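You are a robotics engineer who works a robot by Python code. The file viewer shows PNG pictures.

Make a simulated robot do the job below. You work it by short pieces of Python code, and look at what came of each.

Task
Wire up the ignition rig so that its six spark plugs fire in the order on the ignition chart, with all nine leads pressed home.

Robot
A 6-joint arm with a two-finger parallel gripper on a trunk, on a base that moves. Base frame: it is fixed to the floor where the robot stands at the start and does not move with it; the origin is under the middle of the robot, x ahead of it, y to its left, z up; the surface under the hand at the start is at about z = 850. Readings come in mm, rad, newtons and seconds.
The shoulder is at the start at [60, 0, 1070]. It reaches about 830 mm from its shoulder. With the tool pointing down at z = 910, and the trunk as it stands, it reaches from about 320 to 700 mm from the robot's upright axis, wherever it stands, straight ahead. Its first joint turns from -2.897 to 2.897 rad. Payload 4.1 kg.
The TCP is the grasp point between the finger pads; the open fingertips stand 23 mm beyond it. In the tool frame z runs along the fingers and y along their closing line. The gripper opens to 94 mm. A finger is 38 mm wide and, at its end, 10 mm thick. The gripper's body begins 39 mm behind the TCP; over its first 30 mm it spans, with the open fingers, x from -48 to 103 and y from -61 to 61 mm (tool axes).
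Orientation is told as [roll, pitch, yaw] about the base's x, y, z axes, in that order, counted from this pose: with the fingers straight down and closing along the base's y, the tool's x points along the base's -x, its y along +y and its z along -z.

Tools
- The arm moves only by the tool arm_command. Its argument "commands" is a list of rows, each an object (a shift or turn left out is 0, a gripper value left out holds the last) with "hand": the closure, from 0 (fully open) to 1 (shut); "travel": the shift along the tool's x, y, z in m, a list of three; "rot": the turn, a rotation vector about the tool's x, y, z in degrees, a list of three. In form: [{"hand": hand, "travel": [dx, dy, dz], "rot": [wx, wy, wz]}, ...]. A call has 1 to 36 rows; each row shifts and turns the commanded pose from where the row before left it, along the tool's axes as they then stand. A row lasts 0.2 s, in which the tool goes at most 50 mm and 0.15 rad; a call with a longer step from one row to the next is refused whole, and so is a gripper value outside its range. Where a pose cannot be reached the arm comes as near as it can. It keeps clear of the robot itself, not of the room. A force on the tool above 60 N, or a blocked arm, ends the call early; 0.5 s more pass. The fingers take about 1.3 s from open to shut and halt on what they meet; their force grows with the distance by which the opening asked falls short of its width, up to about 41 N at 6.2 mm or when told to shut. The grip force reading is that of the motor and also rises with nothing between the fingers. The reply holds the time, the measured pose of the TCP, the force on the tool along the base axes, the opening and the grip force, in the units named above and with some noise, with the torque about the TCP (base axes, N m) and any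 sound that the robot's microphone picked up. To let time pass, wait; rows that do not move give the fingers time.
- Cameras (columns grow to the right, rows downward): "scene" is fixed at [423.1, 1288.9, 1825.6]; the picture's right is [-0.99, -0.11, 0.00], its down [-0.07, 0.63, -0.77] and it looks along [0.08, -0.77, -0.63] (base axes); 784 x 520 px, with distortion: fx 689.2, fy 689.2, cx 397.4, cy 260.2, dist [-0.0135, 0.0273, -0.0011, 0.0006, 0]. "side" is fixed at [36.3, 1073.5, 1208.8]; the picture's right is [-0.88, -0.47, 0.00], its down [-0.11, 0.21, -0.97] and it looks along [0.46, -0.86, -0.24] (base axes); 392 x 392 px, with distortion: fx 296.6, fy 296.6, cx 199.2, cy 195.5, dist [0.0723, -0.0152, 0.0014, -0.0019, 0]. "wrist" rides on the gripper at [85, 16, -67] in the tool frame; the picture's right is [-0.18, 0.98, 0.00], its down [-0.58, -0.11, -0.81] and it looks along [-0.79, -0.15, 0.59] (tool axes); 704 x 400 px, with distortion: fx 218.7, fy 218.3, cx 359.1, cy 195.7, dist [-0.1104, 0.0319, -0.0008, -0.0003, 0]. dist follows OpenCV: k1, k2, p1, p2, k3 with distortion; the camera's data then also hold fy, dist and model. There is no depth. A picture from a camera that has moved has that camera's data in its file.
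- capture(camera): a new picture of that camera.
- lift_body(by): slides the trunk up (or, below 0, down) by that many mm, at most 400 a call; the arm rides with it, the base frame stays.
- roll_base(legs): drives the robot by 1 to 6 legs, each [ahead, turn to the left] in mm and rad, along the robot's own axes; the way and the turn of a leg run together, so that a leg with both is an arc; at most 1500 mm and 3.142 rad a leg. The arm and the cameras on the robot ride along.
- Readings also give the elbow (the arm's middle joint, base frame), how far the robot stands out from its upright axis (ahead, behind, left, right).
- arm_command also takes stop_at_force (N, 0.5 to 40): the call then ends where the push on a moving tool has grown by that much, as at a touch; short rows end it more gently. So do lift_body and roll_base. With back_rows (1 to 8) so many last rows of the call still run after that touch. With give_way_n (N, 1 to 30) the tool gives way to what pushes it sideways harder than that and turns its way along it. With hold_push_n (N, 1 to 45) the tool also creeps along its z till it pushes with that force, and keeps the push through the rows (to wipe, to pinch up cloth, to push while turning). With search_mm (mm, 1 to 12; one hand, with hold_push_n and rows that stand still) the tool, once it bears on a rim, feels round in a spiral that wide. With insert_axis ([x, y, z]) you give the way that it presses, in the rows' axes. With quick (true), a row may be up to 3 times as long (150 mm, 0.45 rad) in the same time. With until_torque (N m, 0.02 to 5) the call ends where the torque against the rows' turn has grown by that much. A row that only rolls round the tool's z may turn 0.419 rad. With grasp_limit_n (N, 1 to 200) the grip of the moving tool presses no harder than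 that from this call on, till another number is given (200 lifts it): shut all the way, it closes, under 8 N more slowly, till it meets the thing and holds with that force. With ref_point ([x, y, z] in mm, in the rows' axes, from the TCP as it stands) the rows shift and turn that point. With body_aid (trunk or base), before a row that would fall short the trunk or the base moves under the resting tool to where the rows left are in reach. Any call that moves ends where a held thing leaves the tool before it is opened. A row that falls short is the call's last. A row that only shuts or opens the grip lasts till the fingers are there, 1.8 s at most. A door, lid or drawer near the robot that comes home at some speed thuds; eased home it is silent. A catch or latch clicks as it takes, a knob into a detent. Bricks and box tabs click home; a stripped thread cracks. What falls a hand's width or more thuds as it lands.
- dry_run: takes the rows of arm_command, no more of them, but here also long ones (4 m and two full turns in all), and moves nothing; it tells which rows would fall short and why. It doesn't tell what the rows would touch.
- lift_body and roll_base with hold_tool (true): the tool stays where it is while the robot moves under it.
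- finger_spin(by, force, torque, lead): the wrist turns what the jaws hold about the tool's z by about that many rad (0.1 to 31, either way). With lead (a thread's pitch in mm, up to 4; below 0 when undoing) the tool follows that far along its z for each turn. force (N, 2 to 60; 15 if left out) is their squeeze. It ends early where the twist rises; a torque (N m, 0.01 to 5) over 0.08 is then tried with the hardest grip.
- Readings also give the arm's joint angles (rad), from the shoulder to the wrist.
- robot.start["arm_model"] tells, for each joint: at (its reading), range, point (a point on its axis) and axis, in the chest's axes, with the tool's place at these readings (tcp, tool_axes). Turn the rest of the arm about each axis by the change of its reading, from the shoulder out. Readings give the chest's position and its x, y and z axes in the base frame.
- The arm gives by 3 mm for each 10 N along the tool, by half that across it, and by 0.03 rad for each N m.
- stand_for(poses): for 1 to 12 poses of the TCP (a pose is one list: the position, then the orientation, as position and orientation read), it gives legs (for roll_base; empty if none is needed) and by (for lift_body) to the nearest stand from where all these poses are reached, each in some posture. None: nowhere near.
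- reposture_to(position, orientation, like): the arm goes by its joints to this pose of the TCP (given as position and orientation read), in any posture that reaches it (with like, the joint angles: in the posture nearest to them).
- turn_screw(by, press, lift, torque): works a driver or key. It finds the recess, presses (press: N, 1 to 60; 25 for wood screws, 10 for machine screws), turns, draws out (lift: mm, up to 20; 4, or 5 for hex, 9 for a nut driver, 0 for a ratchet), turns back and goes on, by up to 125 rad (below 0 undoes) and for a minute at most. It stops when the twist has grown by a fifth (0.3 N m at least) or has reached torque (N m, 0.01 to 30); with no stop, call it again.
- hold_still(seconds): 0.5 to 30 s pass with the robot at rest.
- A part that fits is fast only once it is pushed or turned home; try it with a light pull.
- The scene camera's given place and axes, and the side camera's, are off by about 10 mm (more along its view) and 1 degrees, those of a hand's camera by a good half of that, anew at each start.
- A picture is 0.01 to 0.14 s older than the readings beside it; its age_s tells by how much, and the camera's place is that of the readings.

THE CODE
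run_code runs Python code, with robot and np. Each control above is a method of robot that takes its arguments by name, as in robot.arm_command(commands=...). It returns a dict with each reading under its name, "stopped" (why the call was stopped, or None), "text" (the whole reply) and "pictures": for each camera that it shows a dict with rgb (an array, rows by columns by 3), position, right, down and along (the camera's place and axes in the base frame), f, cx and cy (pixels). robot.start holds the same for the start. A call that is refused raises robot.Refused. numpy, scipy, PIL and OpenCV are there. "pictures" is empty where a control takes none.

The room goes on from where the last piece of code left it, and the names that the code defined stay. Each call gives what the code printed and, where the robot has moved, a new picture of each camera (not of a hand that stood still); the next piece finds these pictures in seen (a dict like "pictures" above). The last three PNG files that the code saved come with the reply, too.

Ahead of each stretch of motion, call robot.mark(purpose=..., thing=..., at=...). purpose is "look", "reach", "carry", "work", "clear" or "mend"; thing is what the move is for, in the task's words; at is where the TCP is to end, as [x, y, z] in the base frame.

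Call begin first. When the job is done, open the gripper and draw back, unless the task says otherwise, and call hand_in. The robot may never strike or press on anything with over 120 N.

Request:
begin()

```text
The code runs in /workdir/runs/start0.
t: 0.0
position: [313.3, 279.3, 1192.6]
orientation: [0.001, 0.0, 0.0]
wrist_force: [0.7, -0.8, -0.4]
moment: [0.01, 0.0, -0.01]
finger_gap: 93.8
gripper_force: 0.1
joint angles: [-0.836, 0.007, 0.0, 1.705, 0.0, 1.429, 0.836]
elbow: [85.7, 29.3, 1381.2]
trunk travel left (down, up): [-500.0, 90.0]
robot x, y, heading: [-0.1, -2.7, -0.002]
stands out: [366.0, 255.0, 341.0, 268.0]
chest position: [-0.4, 1.0, 1070.9]
chest axes: [[1.0, 0.0, 0.0], [0.0, 1.0, -0.0001], [0.0, 0.0001, 1.0]]
at 0 s; pictures: scene, wrist, side
```

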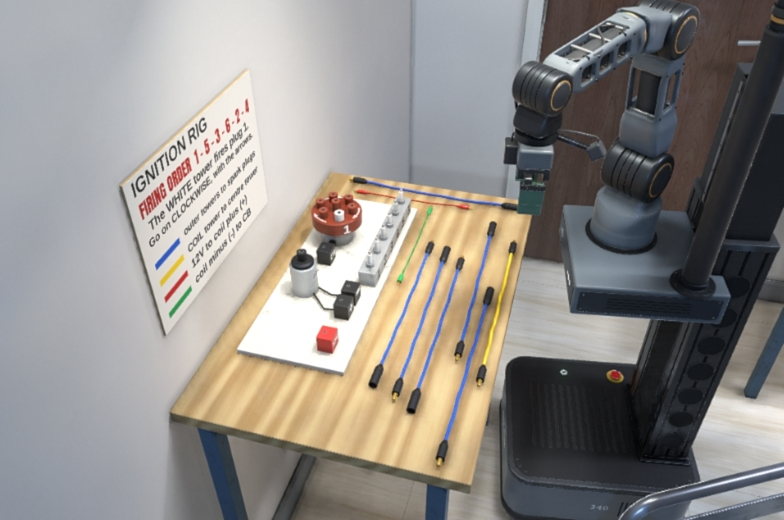

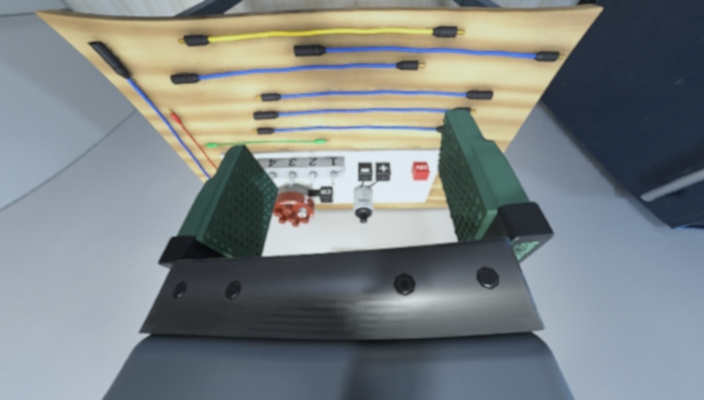

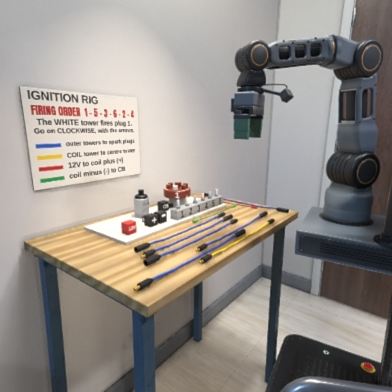

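```python
import cv2, pickle
from PIL import Image
print(robot.start.keys())
for k,v in robot.start.items():
    if k not in('pictures',): print(k, v)
for n,p in robot.start['pictures'].items():
    print(n,{k:(v if k!='rgb' else v.shape) for k,v in p.items()})
def crop(p,box,s,name):
    im=Image.fromarray(p['rgb'] if isinstance(p,dict) else p).crop(box)
    im=im.resize((int(im.width*s),int(im.height*s)),Image.LANCZOS); im.save(name)
P0=robot.start['pictures']
crop(P0['scene'],(220,160,450,390),5,'a.png')
crop(P0['scene'],(340,160,560,480),4,'b.png')
crop(P0['wrist'],(150,100,480,240),4,'c.png')
```

```text
dict_keys(['stopped', 'text', 't', 'position', 'orientation', 'wrist_force', 'moment', 'finger_gap', 'gripper_force', 'joint angles', 'elbow', 'trunk travel left (down, up)', 'robot x, y, heading', 'stands out', 'chest position', 'chest axes', 'pictures', 'arm_model'])
stopped None
text t: 0.0
position: [313.3, 279.3, 1192.6]
orientation: [0.001, 0.0, 0.0]
wrist_force: [0.7, -0.8, -0.4]
moment: [0.01, 0.0, -0.01]
finger_gap: 93.8
gripper_force: 0.1
joint angles: [-0.836, 0.007, 0.0, 1.705, 0.0, 1.429, 0.836]
elbow: [85.7, 29.3, 1381.2]
trunk travel left (down, up): [-500.0, 90.0]
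robot x, y, heading: [-0.1, -2.7, -0.002]
stands out: [366.0, 255.0, 341.0, 268.0]
chest position: [-0.4, 1.0, 1070.9]
chest axes: [[1.0, 0.0, 0.0], [0.0, 1.0, -0.0001], [0.0, 0.0001, 1.0]]
t 0.0
position [313.3, 279.3, 1192.6]
orientation [0.001, 0.0, 0.0]
wrist_force [0.7, -0.8, -0.4]
moment [0.01, 0.0, -0.01]
finger_gap 93.8
gripper_force 0.1
joint angles [-0.836, 0.007, 0.0, 1.705, 0.0, 1.429, 0.836]
elbow [85.7, 29.3, 1381.2]
trunk travel left (down, up) [-500.0, 90.0]
robot x, y, heading [-0.1, -2.7, -0.002]
stands out [366.0, 255.0, 341.0, 268.0]
chest position [-0.4, 1.0, 1070.9]
chest axes [[1.0, 0.0, 0.0], [0.0, 1.0, -0.0001], [0.0, 0.0001, 1.0]]
arm_model {'at': [-0.83531, 0.0075, 0.0, 1.70449, 0.0, 1.4296, 0.83531], 'range': [[-2.86234, 2.86234], [-1.46608, 2.05949], [0.0, 0.0], [0.03491, 2.56563], [-2.86234, 2.86234], [-2.00713, 2.00713], [-3.00197, 3.00197]], 'point': [[60.0, -0.1, -160.8], [60.0, -0.1, 0.1], [60.5, 0.4, 93.7], [85.9, 28.4, 312.0], [160.9, 111.4, 332.7], [313.1, 279.5, 300.5], [313.1, 279.5, 230.5]], 'axis': [[0.0, 0.0001, -1.0], [-0.7415, 0.671, 0.0001], [0.0, 0.0, 0.0], [-0.7415, 0.671, 0.0001], [0.6643, 0.7341, -0.1406], [-0.7415, 0.671, 0.0], [0.0, 0.0001, -1.0]], 'slides': [False, False, False, False, False, False, False], 'tcp': [313.1, 279.5, 123.5], 'tool_axes': [[-1.0, -0.0001, 0.0], [-0.0001, 1.0, 0.0001], [0.0, 0.0001, -1.0]]}
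scene {'position': array([ 423.1, 1288.9, 1825.6]), 'right': array([-0.9944, -0.106 ,  0.    ]), 'down': array([-0.0672,  0.6302, -0.7736]), 'along': array([ 0.082 , -0.7692, -0.6337]), 'f': 689.2, 'cx': 397.4, 'cy': 260.2, 'fy': 689.2, 'dist': array([-0.0135,  0.0273, -0.0011,  0.0006,  0.    ]), 'model': 'radial', 'age_s': 0.022, 'rgb': (520, 784, 3)}
wrist {'position': array([ 228.2,  296.2, 1259.9]), 'right': array([1.837e-01, 9.830e-01, 8.000e-04]), 'down': array([ 0.5811, -0.1091,  0.8065]), 'along': array([ 0.7929, -0.1478, -0.5912]), 'f': 218.7, 'cx': 359.1, 'cy': 195.7, 'fy': 218.3, 'dist': array([-0.1104,  0.0319, -0.0008, -0.0003,  0.    ]), 'model': 'radial', 'age_s': 0.024, 'rgb': (400, 704, 3)}
side {'position': array([  36.3, 1073.5, 1208.8]), 'right': array([-0.8831, -0.4691,  0.    ]), 'down': array([-0.112 ,  0.2109, -0.9711]), 'along': array([ 0.4555, -0.8576, -0.2388]), 'f': 296.6, 'cx': 199.2, 'cy': 195.5, 'fy': 296.6, 'dist': array([ 0.0723, -0.0152,  0.0014, -0.0019,  0.    ]), 'model': 'radial', 'age_s': 0.033, 'rgb': (392, 392, 3)}
at 0 s; pictures: a.png, b.png, c.png
```

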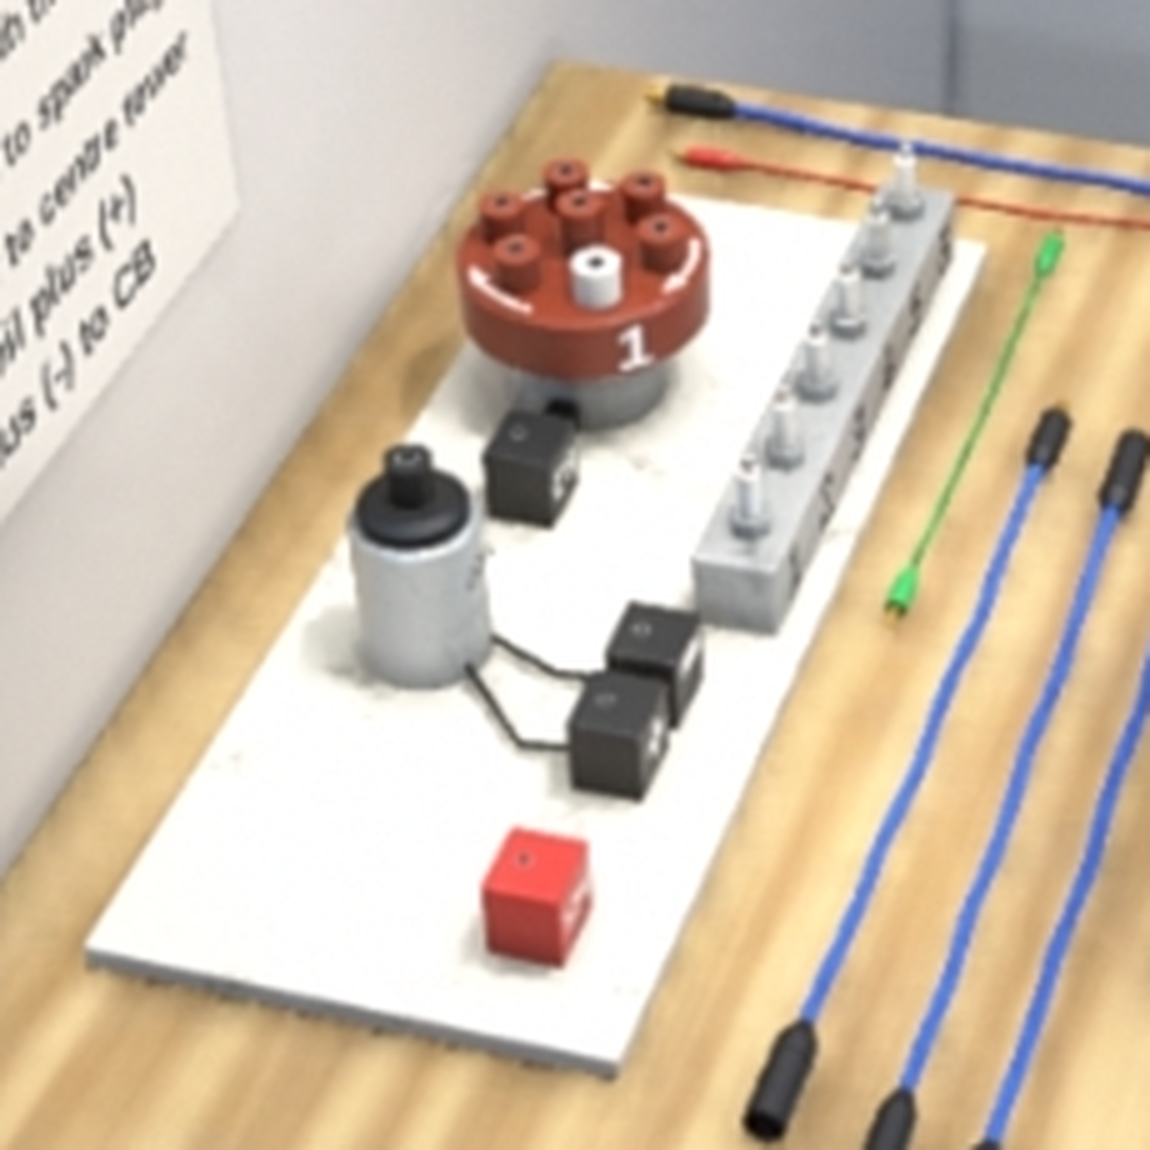

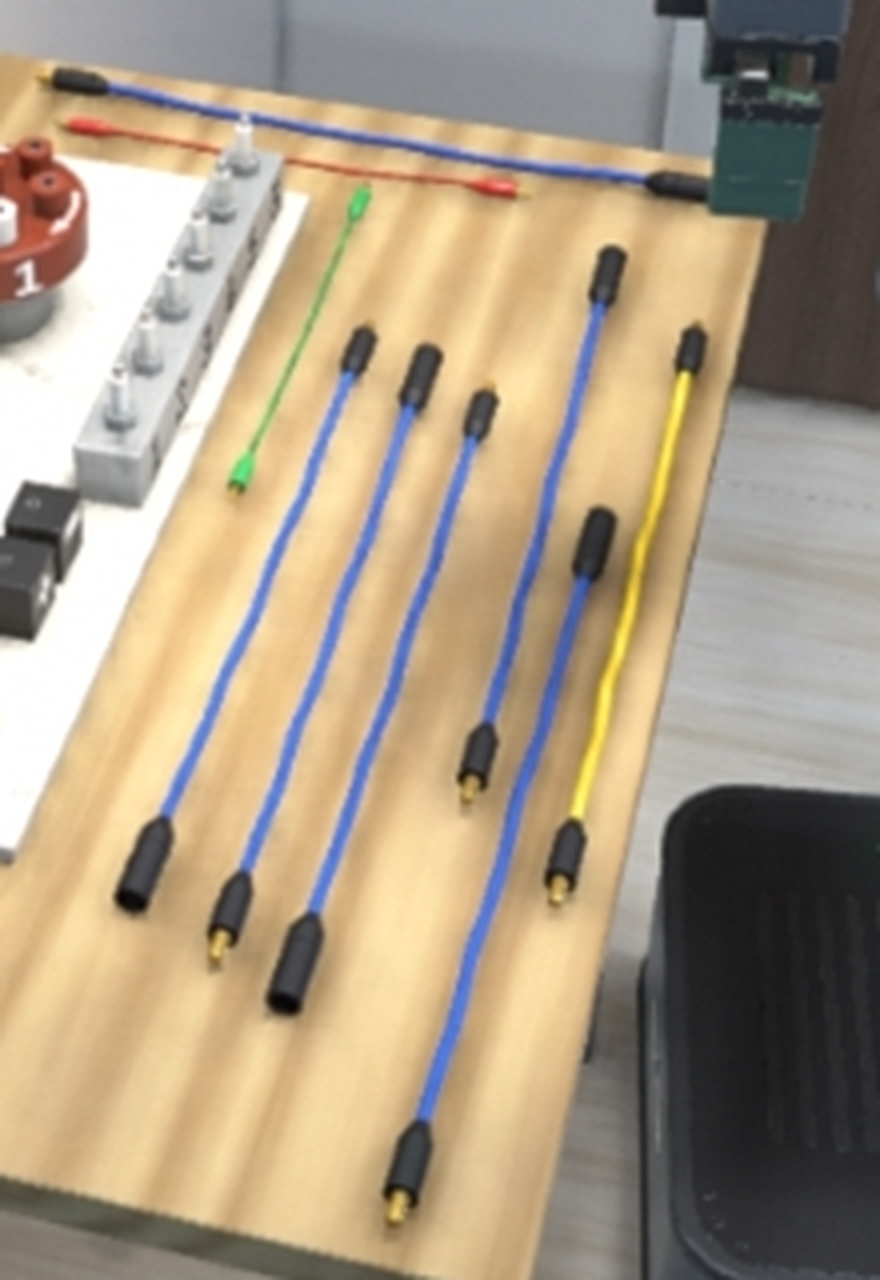

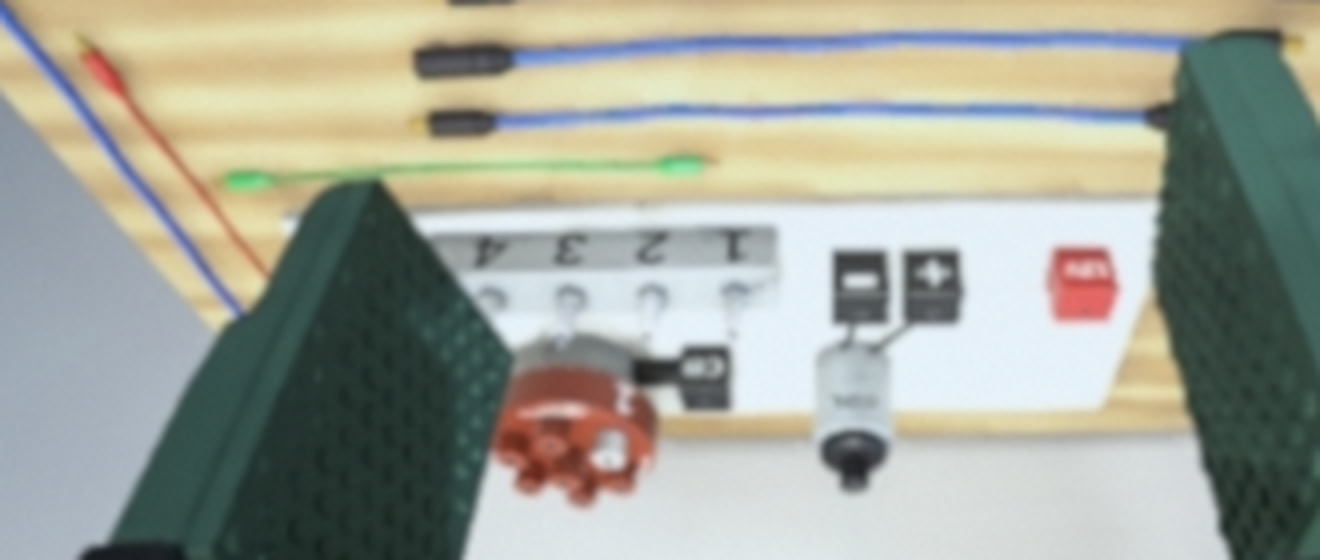

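```python
crop(P0['scene'],(110,60,280,340),4,'a.png')
crop(P0['side'],(10,75,160,200),6,'b.png')
crop(P0['side'],(70,160,310,310),6,'c.png')
import time
```

```text
at 0 s; pictures: a.png, b.png, c.png
```

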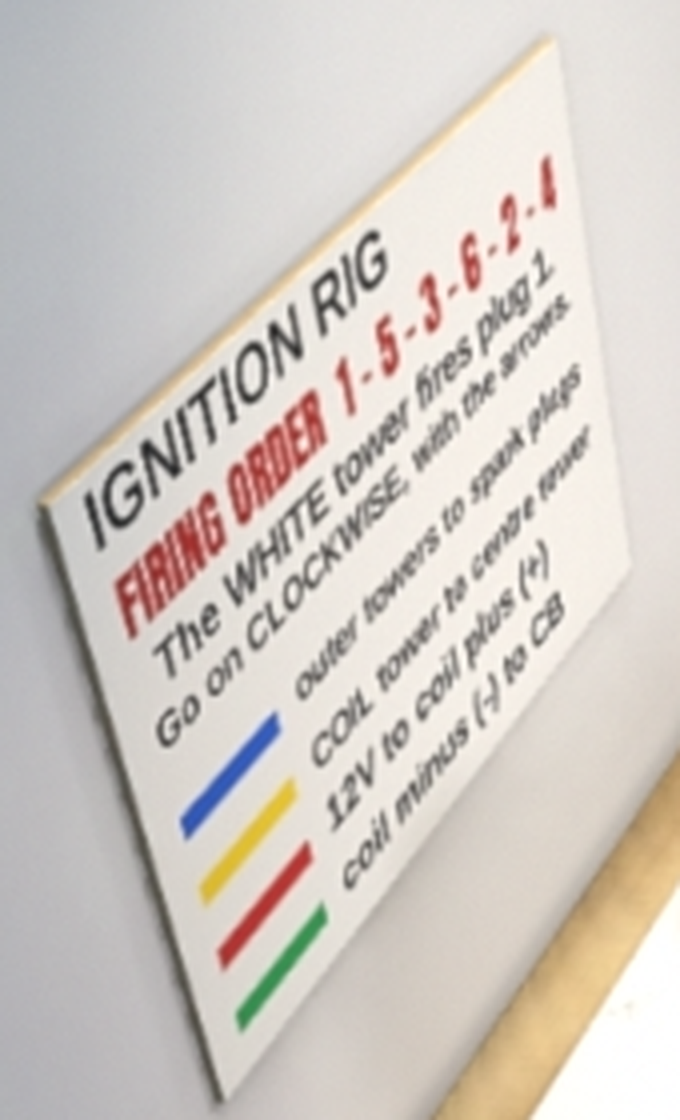

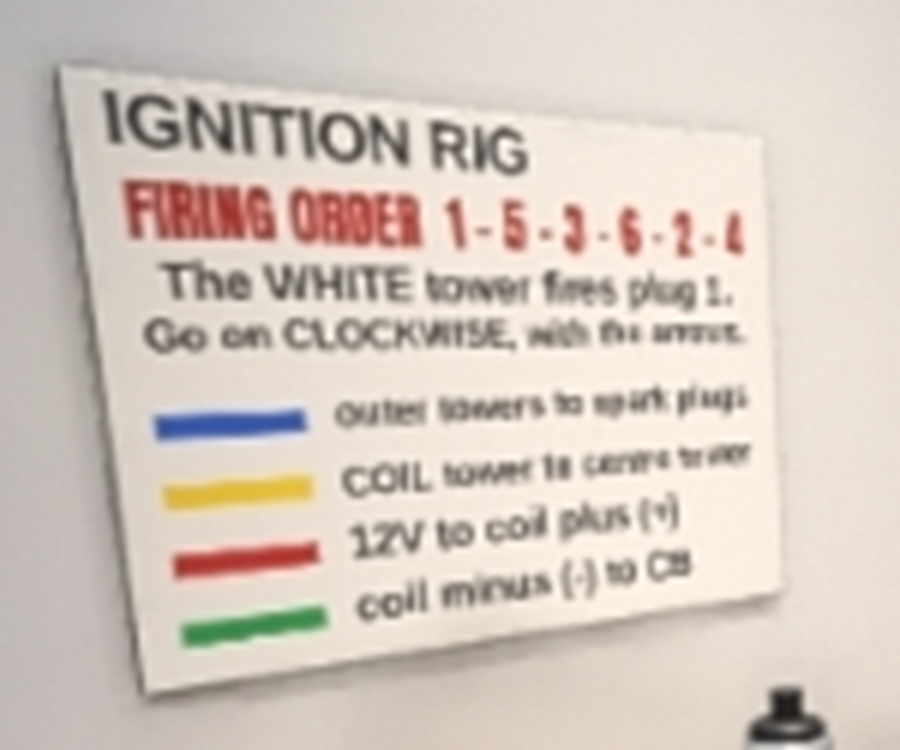

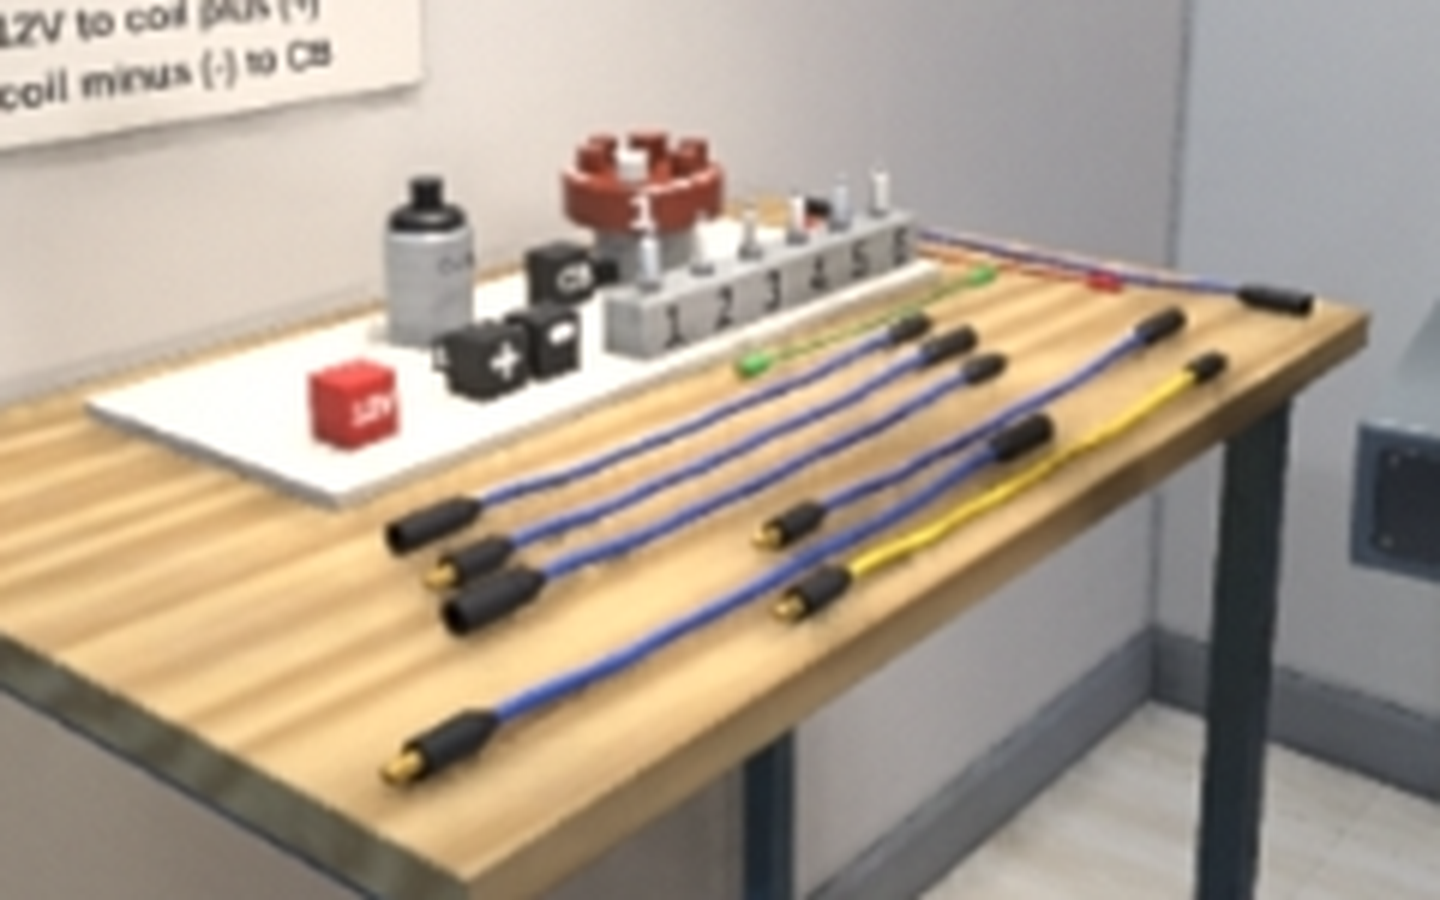

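```python
def avgcap(cam,n=6):
    acc=None
    for i in range(n):
        r=robot.capture(camera=cam); p=r['pictures'][cam]
        acc=p['rgb'].astype(float) if acc is None else acc+p['rgb']
    q=dict(p); q['rgb']=np.clip(acc/n+.5,0,255).astype(np.uint8); q['rd']={k:v for k,v in r.items() if k!='pictures'}
    return q
A0={c:avgcap(c,8) for c in ('scene','side','wrist')}
def Kd(p): return np.array([[p['f'],0,p['cx']],[0,p['fy'],p['cy']],[0,0,1.]]),np.array(p['dist'],float)
def Rc(p):
    M=np.array([p['right'],p['down'],p['along']],float).T
    U,S,Vt=np.linalg.svd(M); return U@Vt
def ray(p,uv):
    K,d=Kd(p)
    n=cv2.undistortPointsIter(np.array(uv,float).reshape(-1,1,2),K,d,None,None,(3,100,1e-10)).reshape(-1,2)
    v=np.c_[n,np.ones(len(n))]@Rc(p).T
    v/=np.linalg.norm(v,axis=1)[:,None]
    return v if np.ndim(uv)>1 else v[0]
def proj(p,X):
    K,d=Kd(p); X=np.array(X,float)
    c=(X.reshape(-1,3)-p['position'])@Rc(p)
    x=c[:,0]/c[:,2]; y=c[:,1]/c[:,2]; r2=x*x+y*y
    k=1+d[0]*r2+d[1]*r2*r2
    u=K[0,0]*(x*k+2*d[2]*x*y+d[3]*(r2+2*x*x))+K[0,2]
    v=K[1,1]*(y*k+d[2]*(r2+2*y*y)+2*d[3]*x*y)+K[1,2]
    o=np.c_[u,v]
    return o if X.ndim>1 else o[0]
def onz(p,uv,z):
    v=ray(p,uv); o=np.array(p['position'],float)
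    if v.ndim==1: return o+v*(z-o[2])/v[2]
    return o+v*((z-o[2])/v[:,2])[:,None]
def tri(obs):
    A=np.zeros((3,3));b=np.zeros(3)
    for p,uv in obs:
        v=ray(p,uv);M=np.eye(3)-np.outer(v,v);A+=M;b+=M@np.array(p['position'],float)
    X=np.linalg.solve(A,b)
    return X,[np.round(proj(p,X)-uv,1) for p,uv in obs]
from PIL import ImageDraw
def gcrop(p,box,s,name,step=10,pts=None,gamma=1.0,lines=None):
    a=p['rgb'] if isinstance(p,dict) else p
    if gamma!=1: a=(255*(a/255.)**gamma).astype(np.uint8)
    im=Image.fromarray(a).crop(box)
    im=im.resize((int(im.width*s),int(im.height*s)),Image.BICUBIC)
    d=ImageDraw.Draw(im)
    f=lambda u,v:((u-box[0]+.5)*s,(v-box[1]+.5)*s)
    if step:
        for u in range(-(-box[0]//step)*step,box[2],step):
            x,_=f(u,0); d.line([(x,0),(x,8)],fill=(255,0,255)); d.text((x+2,8),str(u),fill=(255,0,255))
            for v in range(-(-box[1]//step)*step,box[3],step):
                _,y=f(0,v); d.ellipse([x-1,y-1,x+1,y+1],fill=(255,0,255))
        for v in range(-(-box[1]//step)*step,box[3],step):
            _,y=f(0,v); d.line([(0,y),(8,y)],fill=(255,0,255)); d.text((10,y-5),str(v),fill=(255,0,255))
    if pts is not None:
        for q in pts:
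            x,y=f(q[0],q[1]); d.line([(x-5,y),(x+5,y)],fill=(0,255,255)); d.line([(x,y-5),(x,y+5)],fill=(0,255,255))
    if lines is not None:
        for L in lines:
            d.line([f(*q) for q in L],fill=(0,255,0))
    if name: im.save(name)
    return im
gcrop(A0['scene'],(300,175,420,295),9,'a.png')
gcrop(A0['scene'],(230,240,380,385),8,'b.png')
gcrop(A0['side'],(110,175,240,250),10,'c.png')
```

```text
at 0 s; pictures: a.png, b.png, c.png
```

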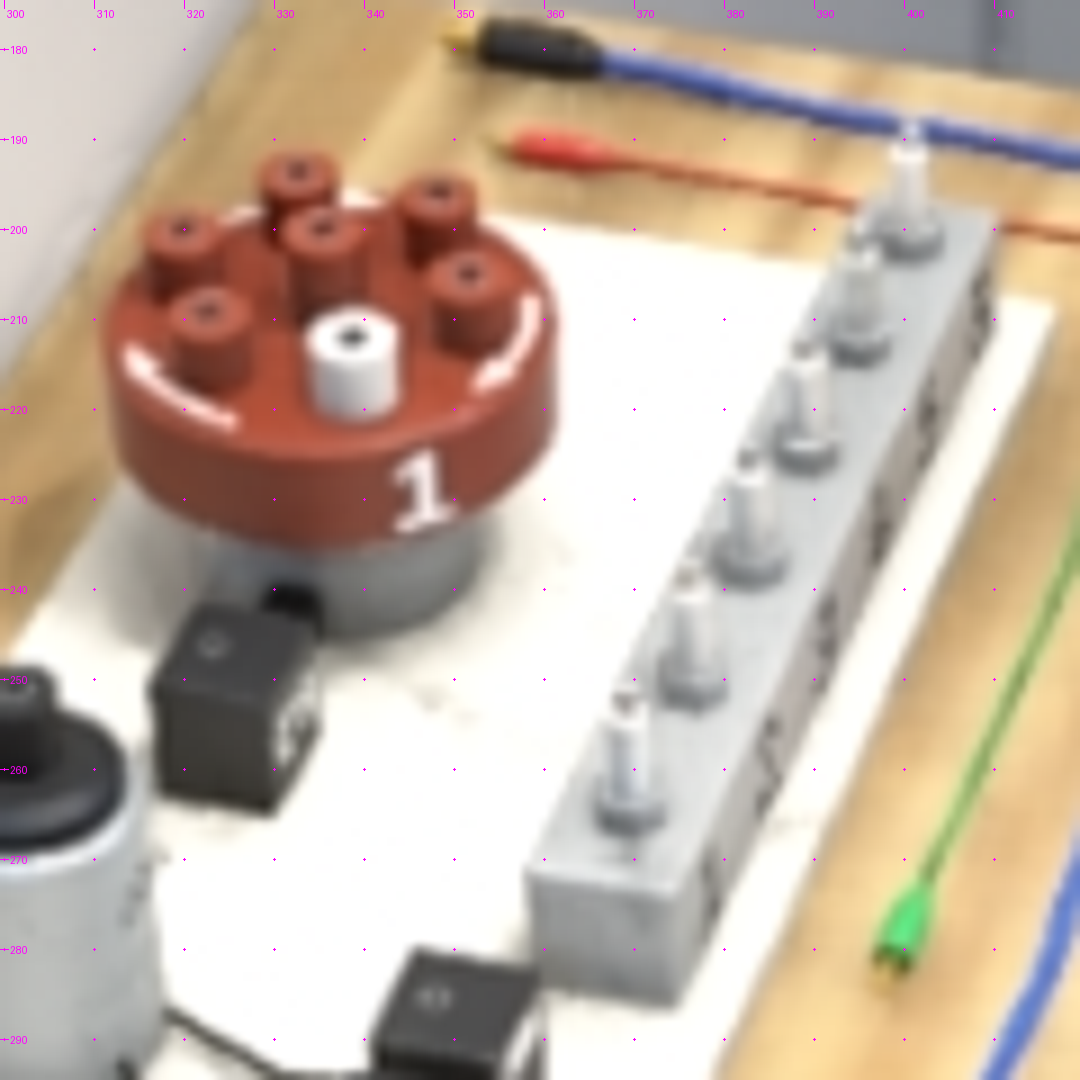

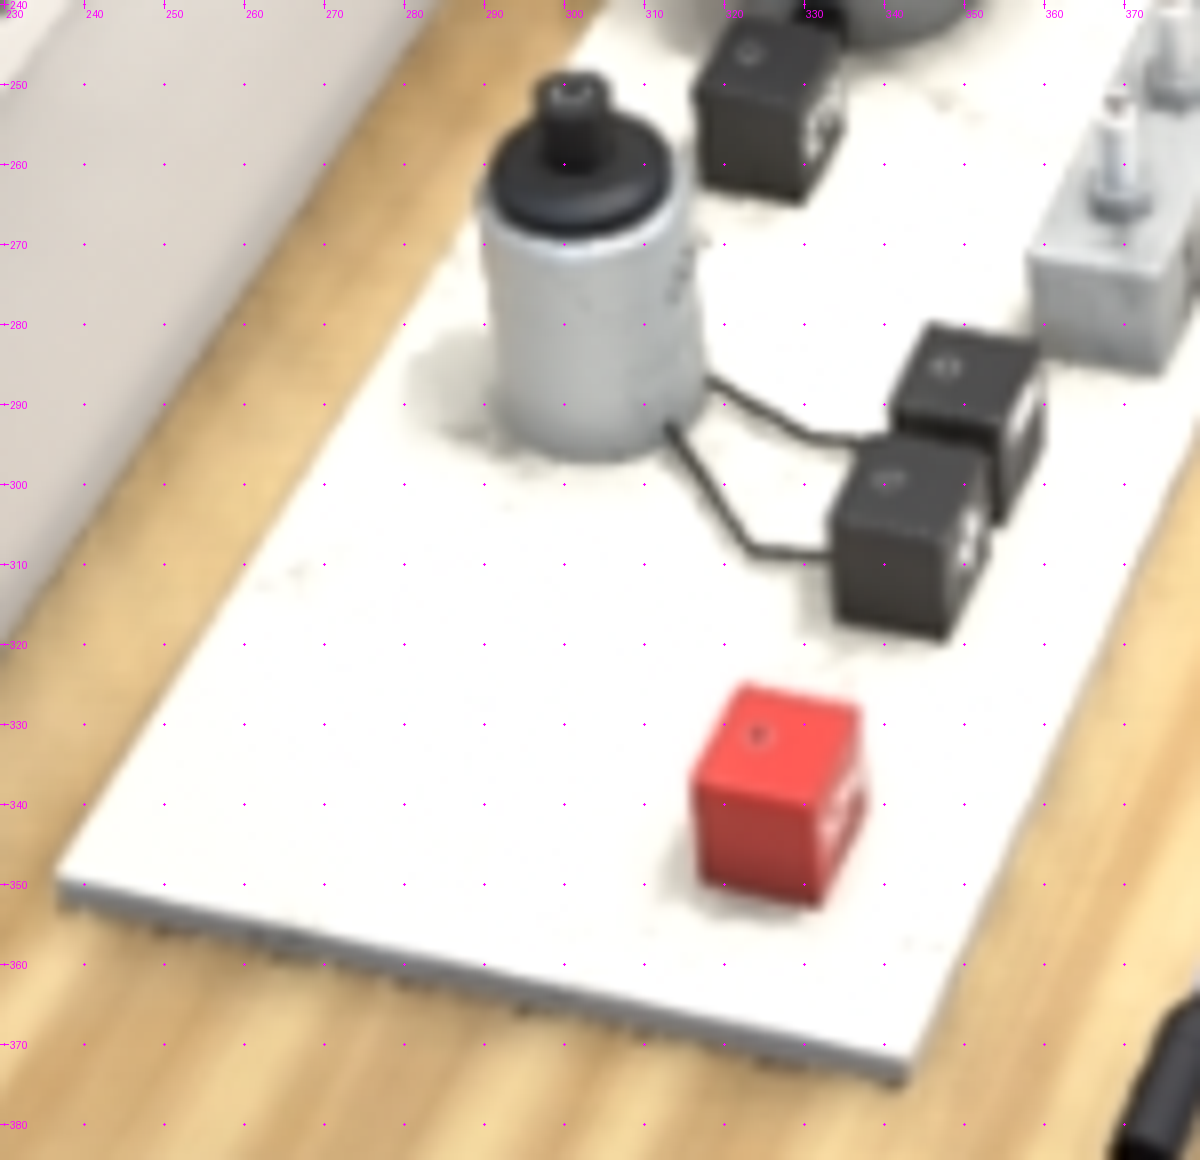

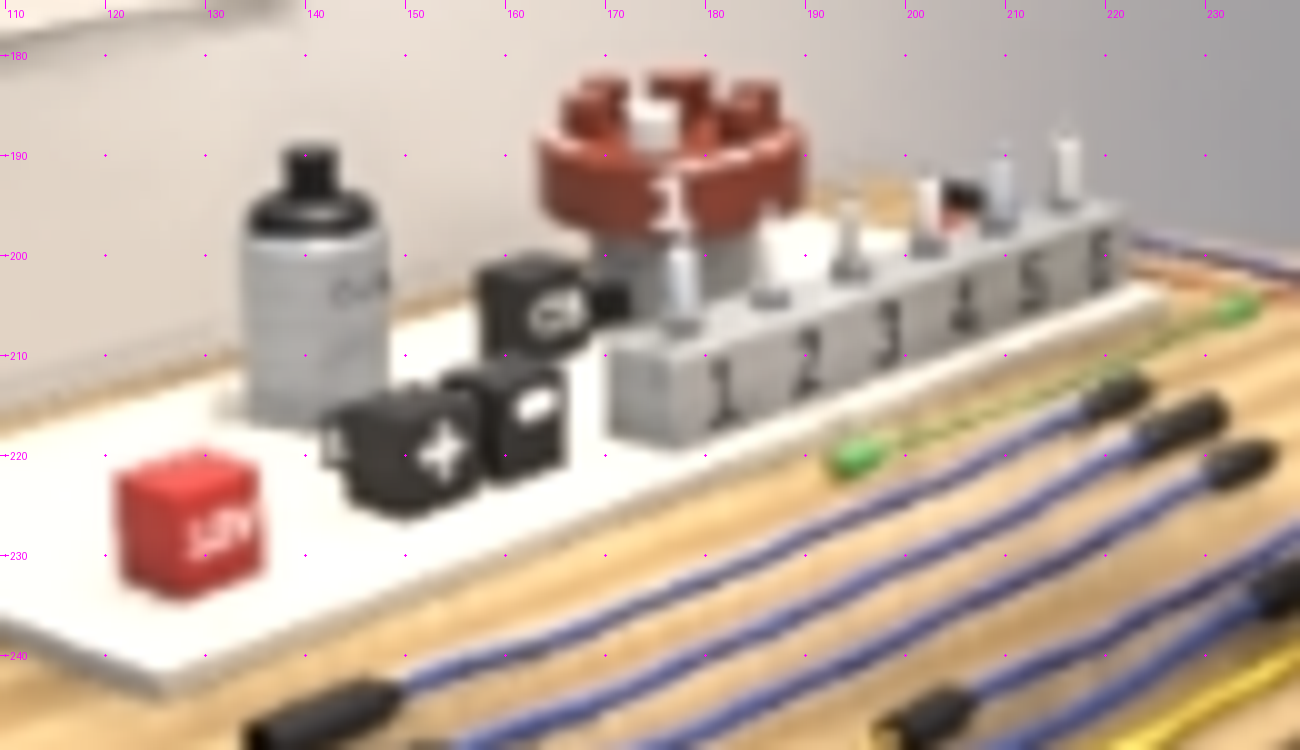

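```python
gcrop(A0['scene'],(395,185,535,320),8,'a.png')
gcrop(A0['scene'],(355,325,505,500),7,'b.png')
gcrop(A0['side'],(120,195,305,325),7,'c.png')
```

```text
at 0 s; pictures: a.png, b.png, c.png
```

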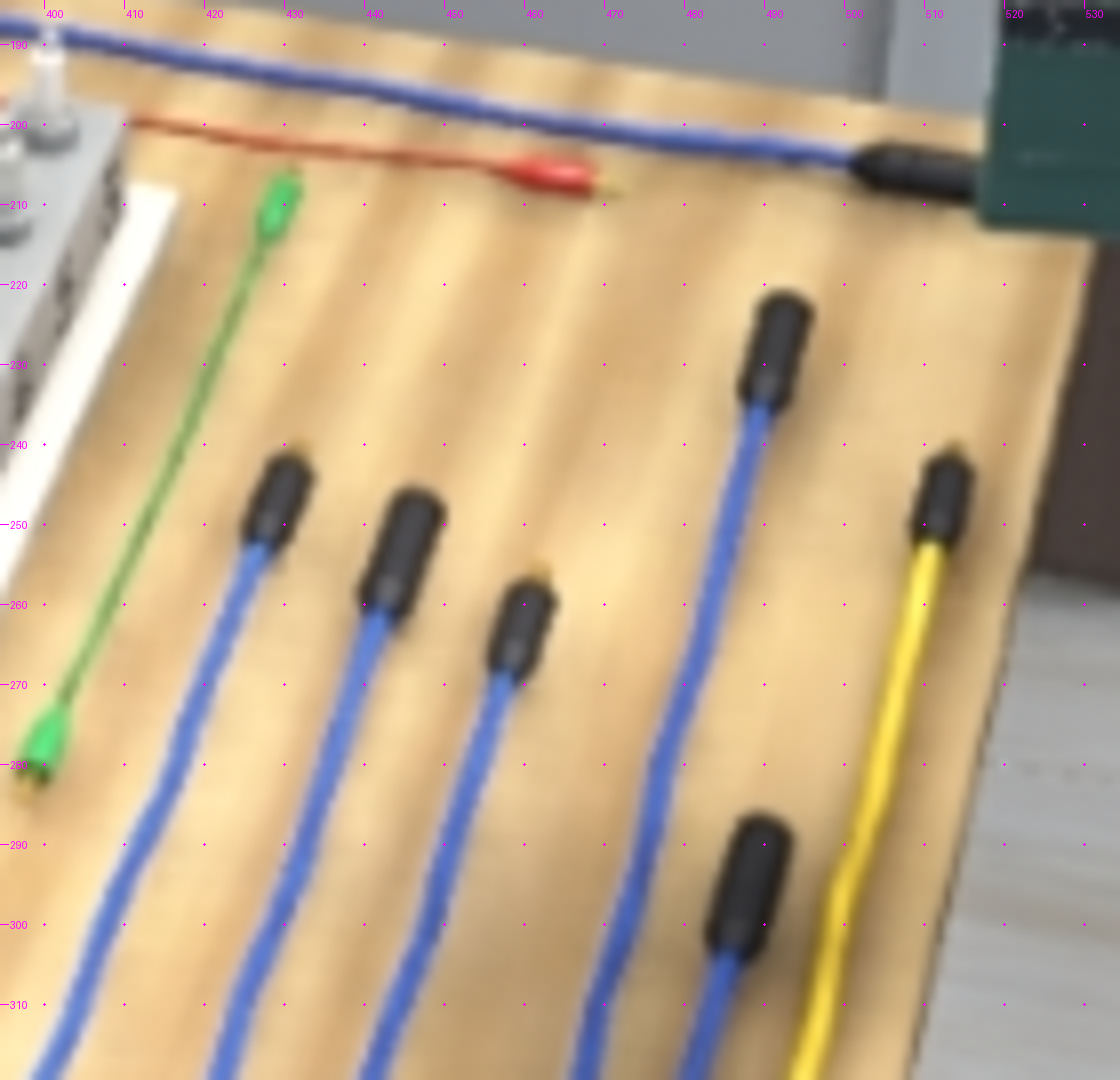

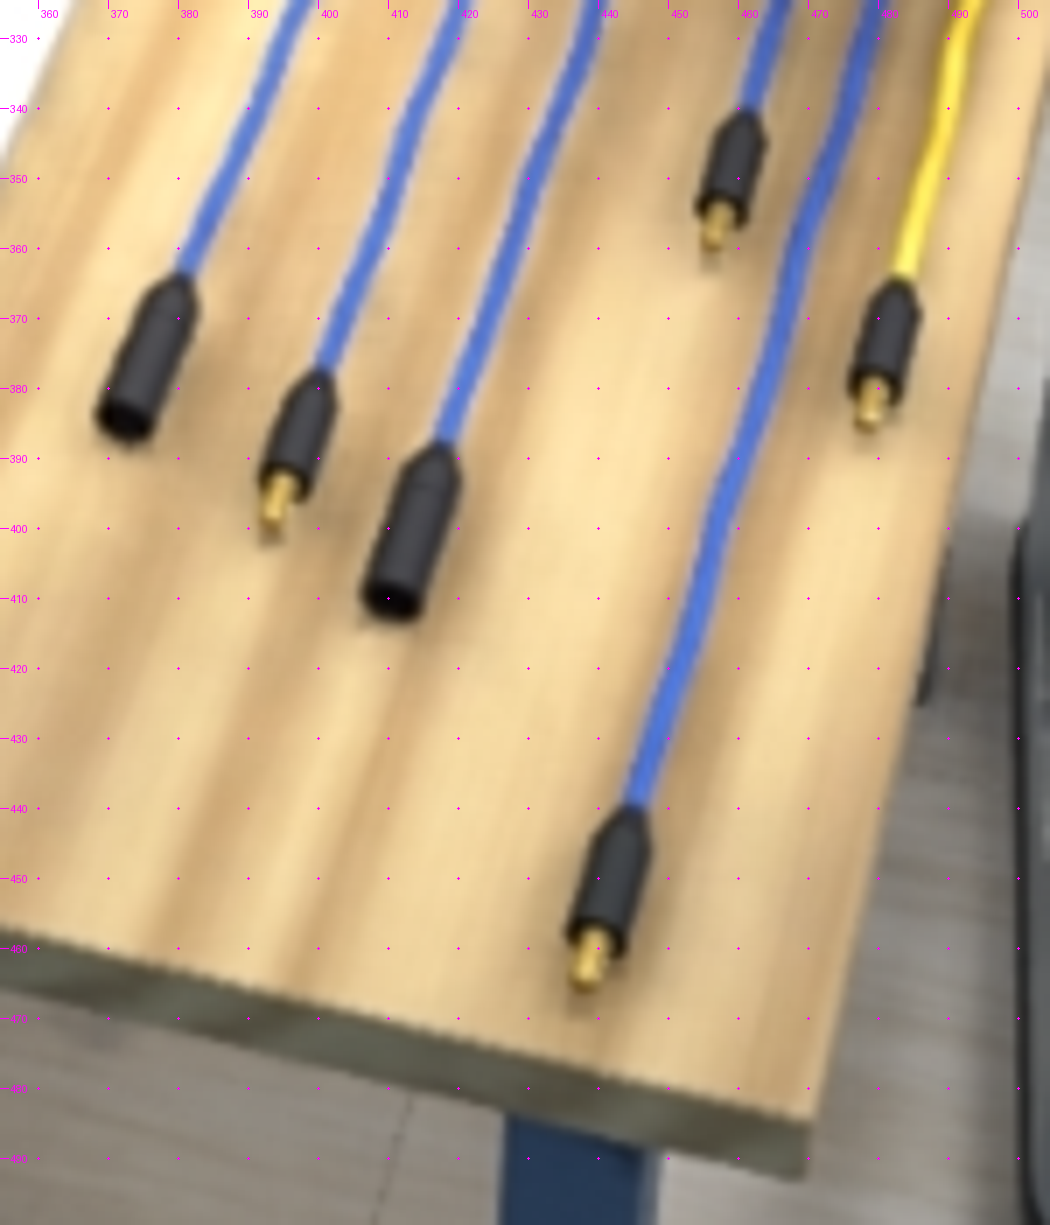

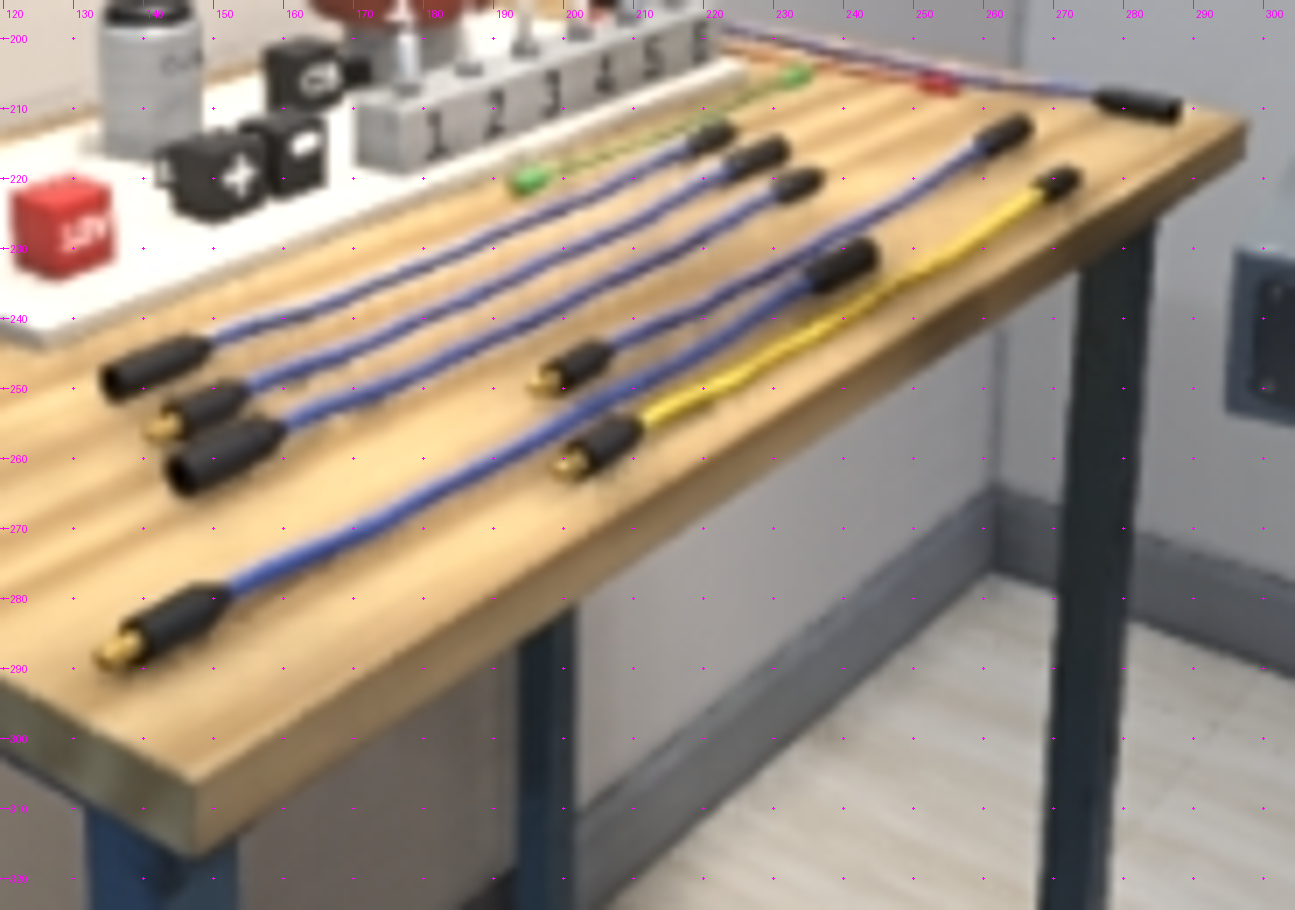

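```python
gcrop(A0['wrist'],(30,0,300,190),5,'a.png',step=20)
gcrop(A0['wrist'],(240,130,450,235),7,'b.png')
gcrop(A0['wrist'],(380,0,620,150),6,'c.png',step=20)
```

```text
at 0 s; pictures: a.png, b.png, c.png
```

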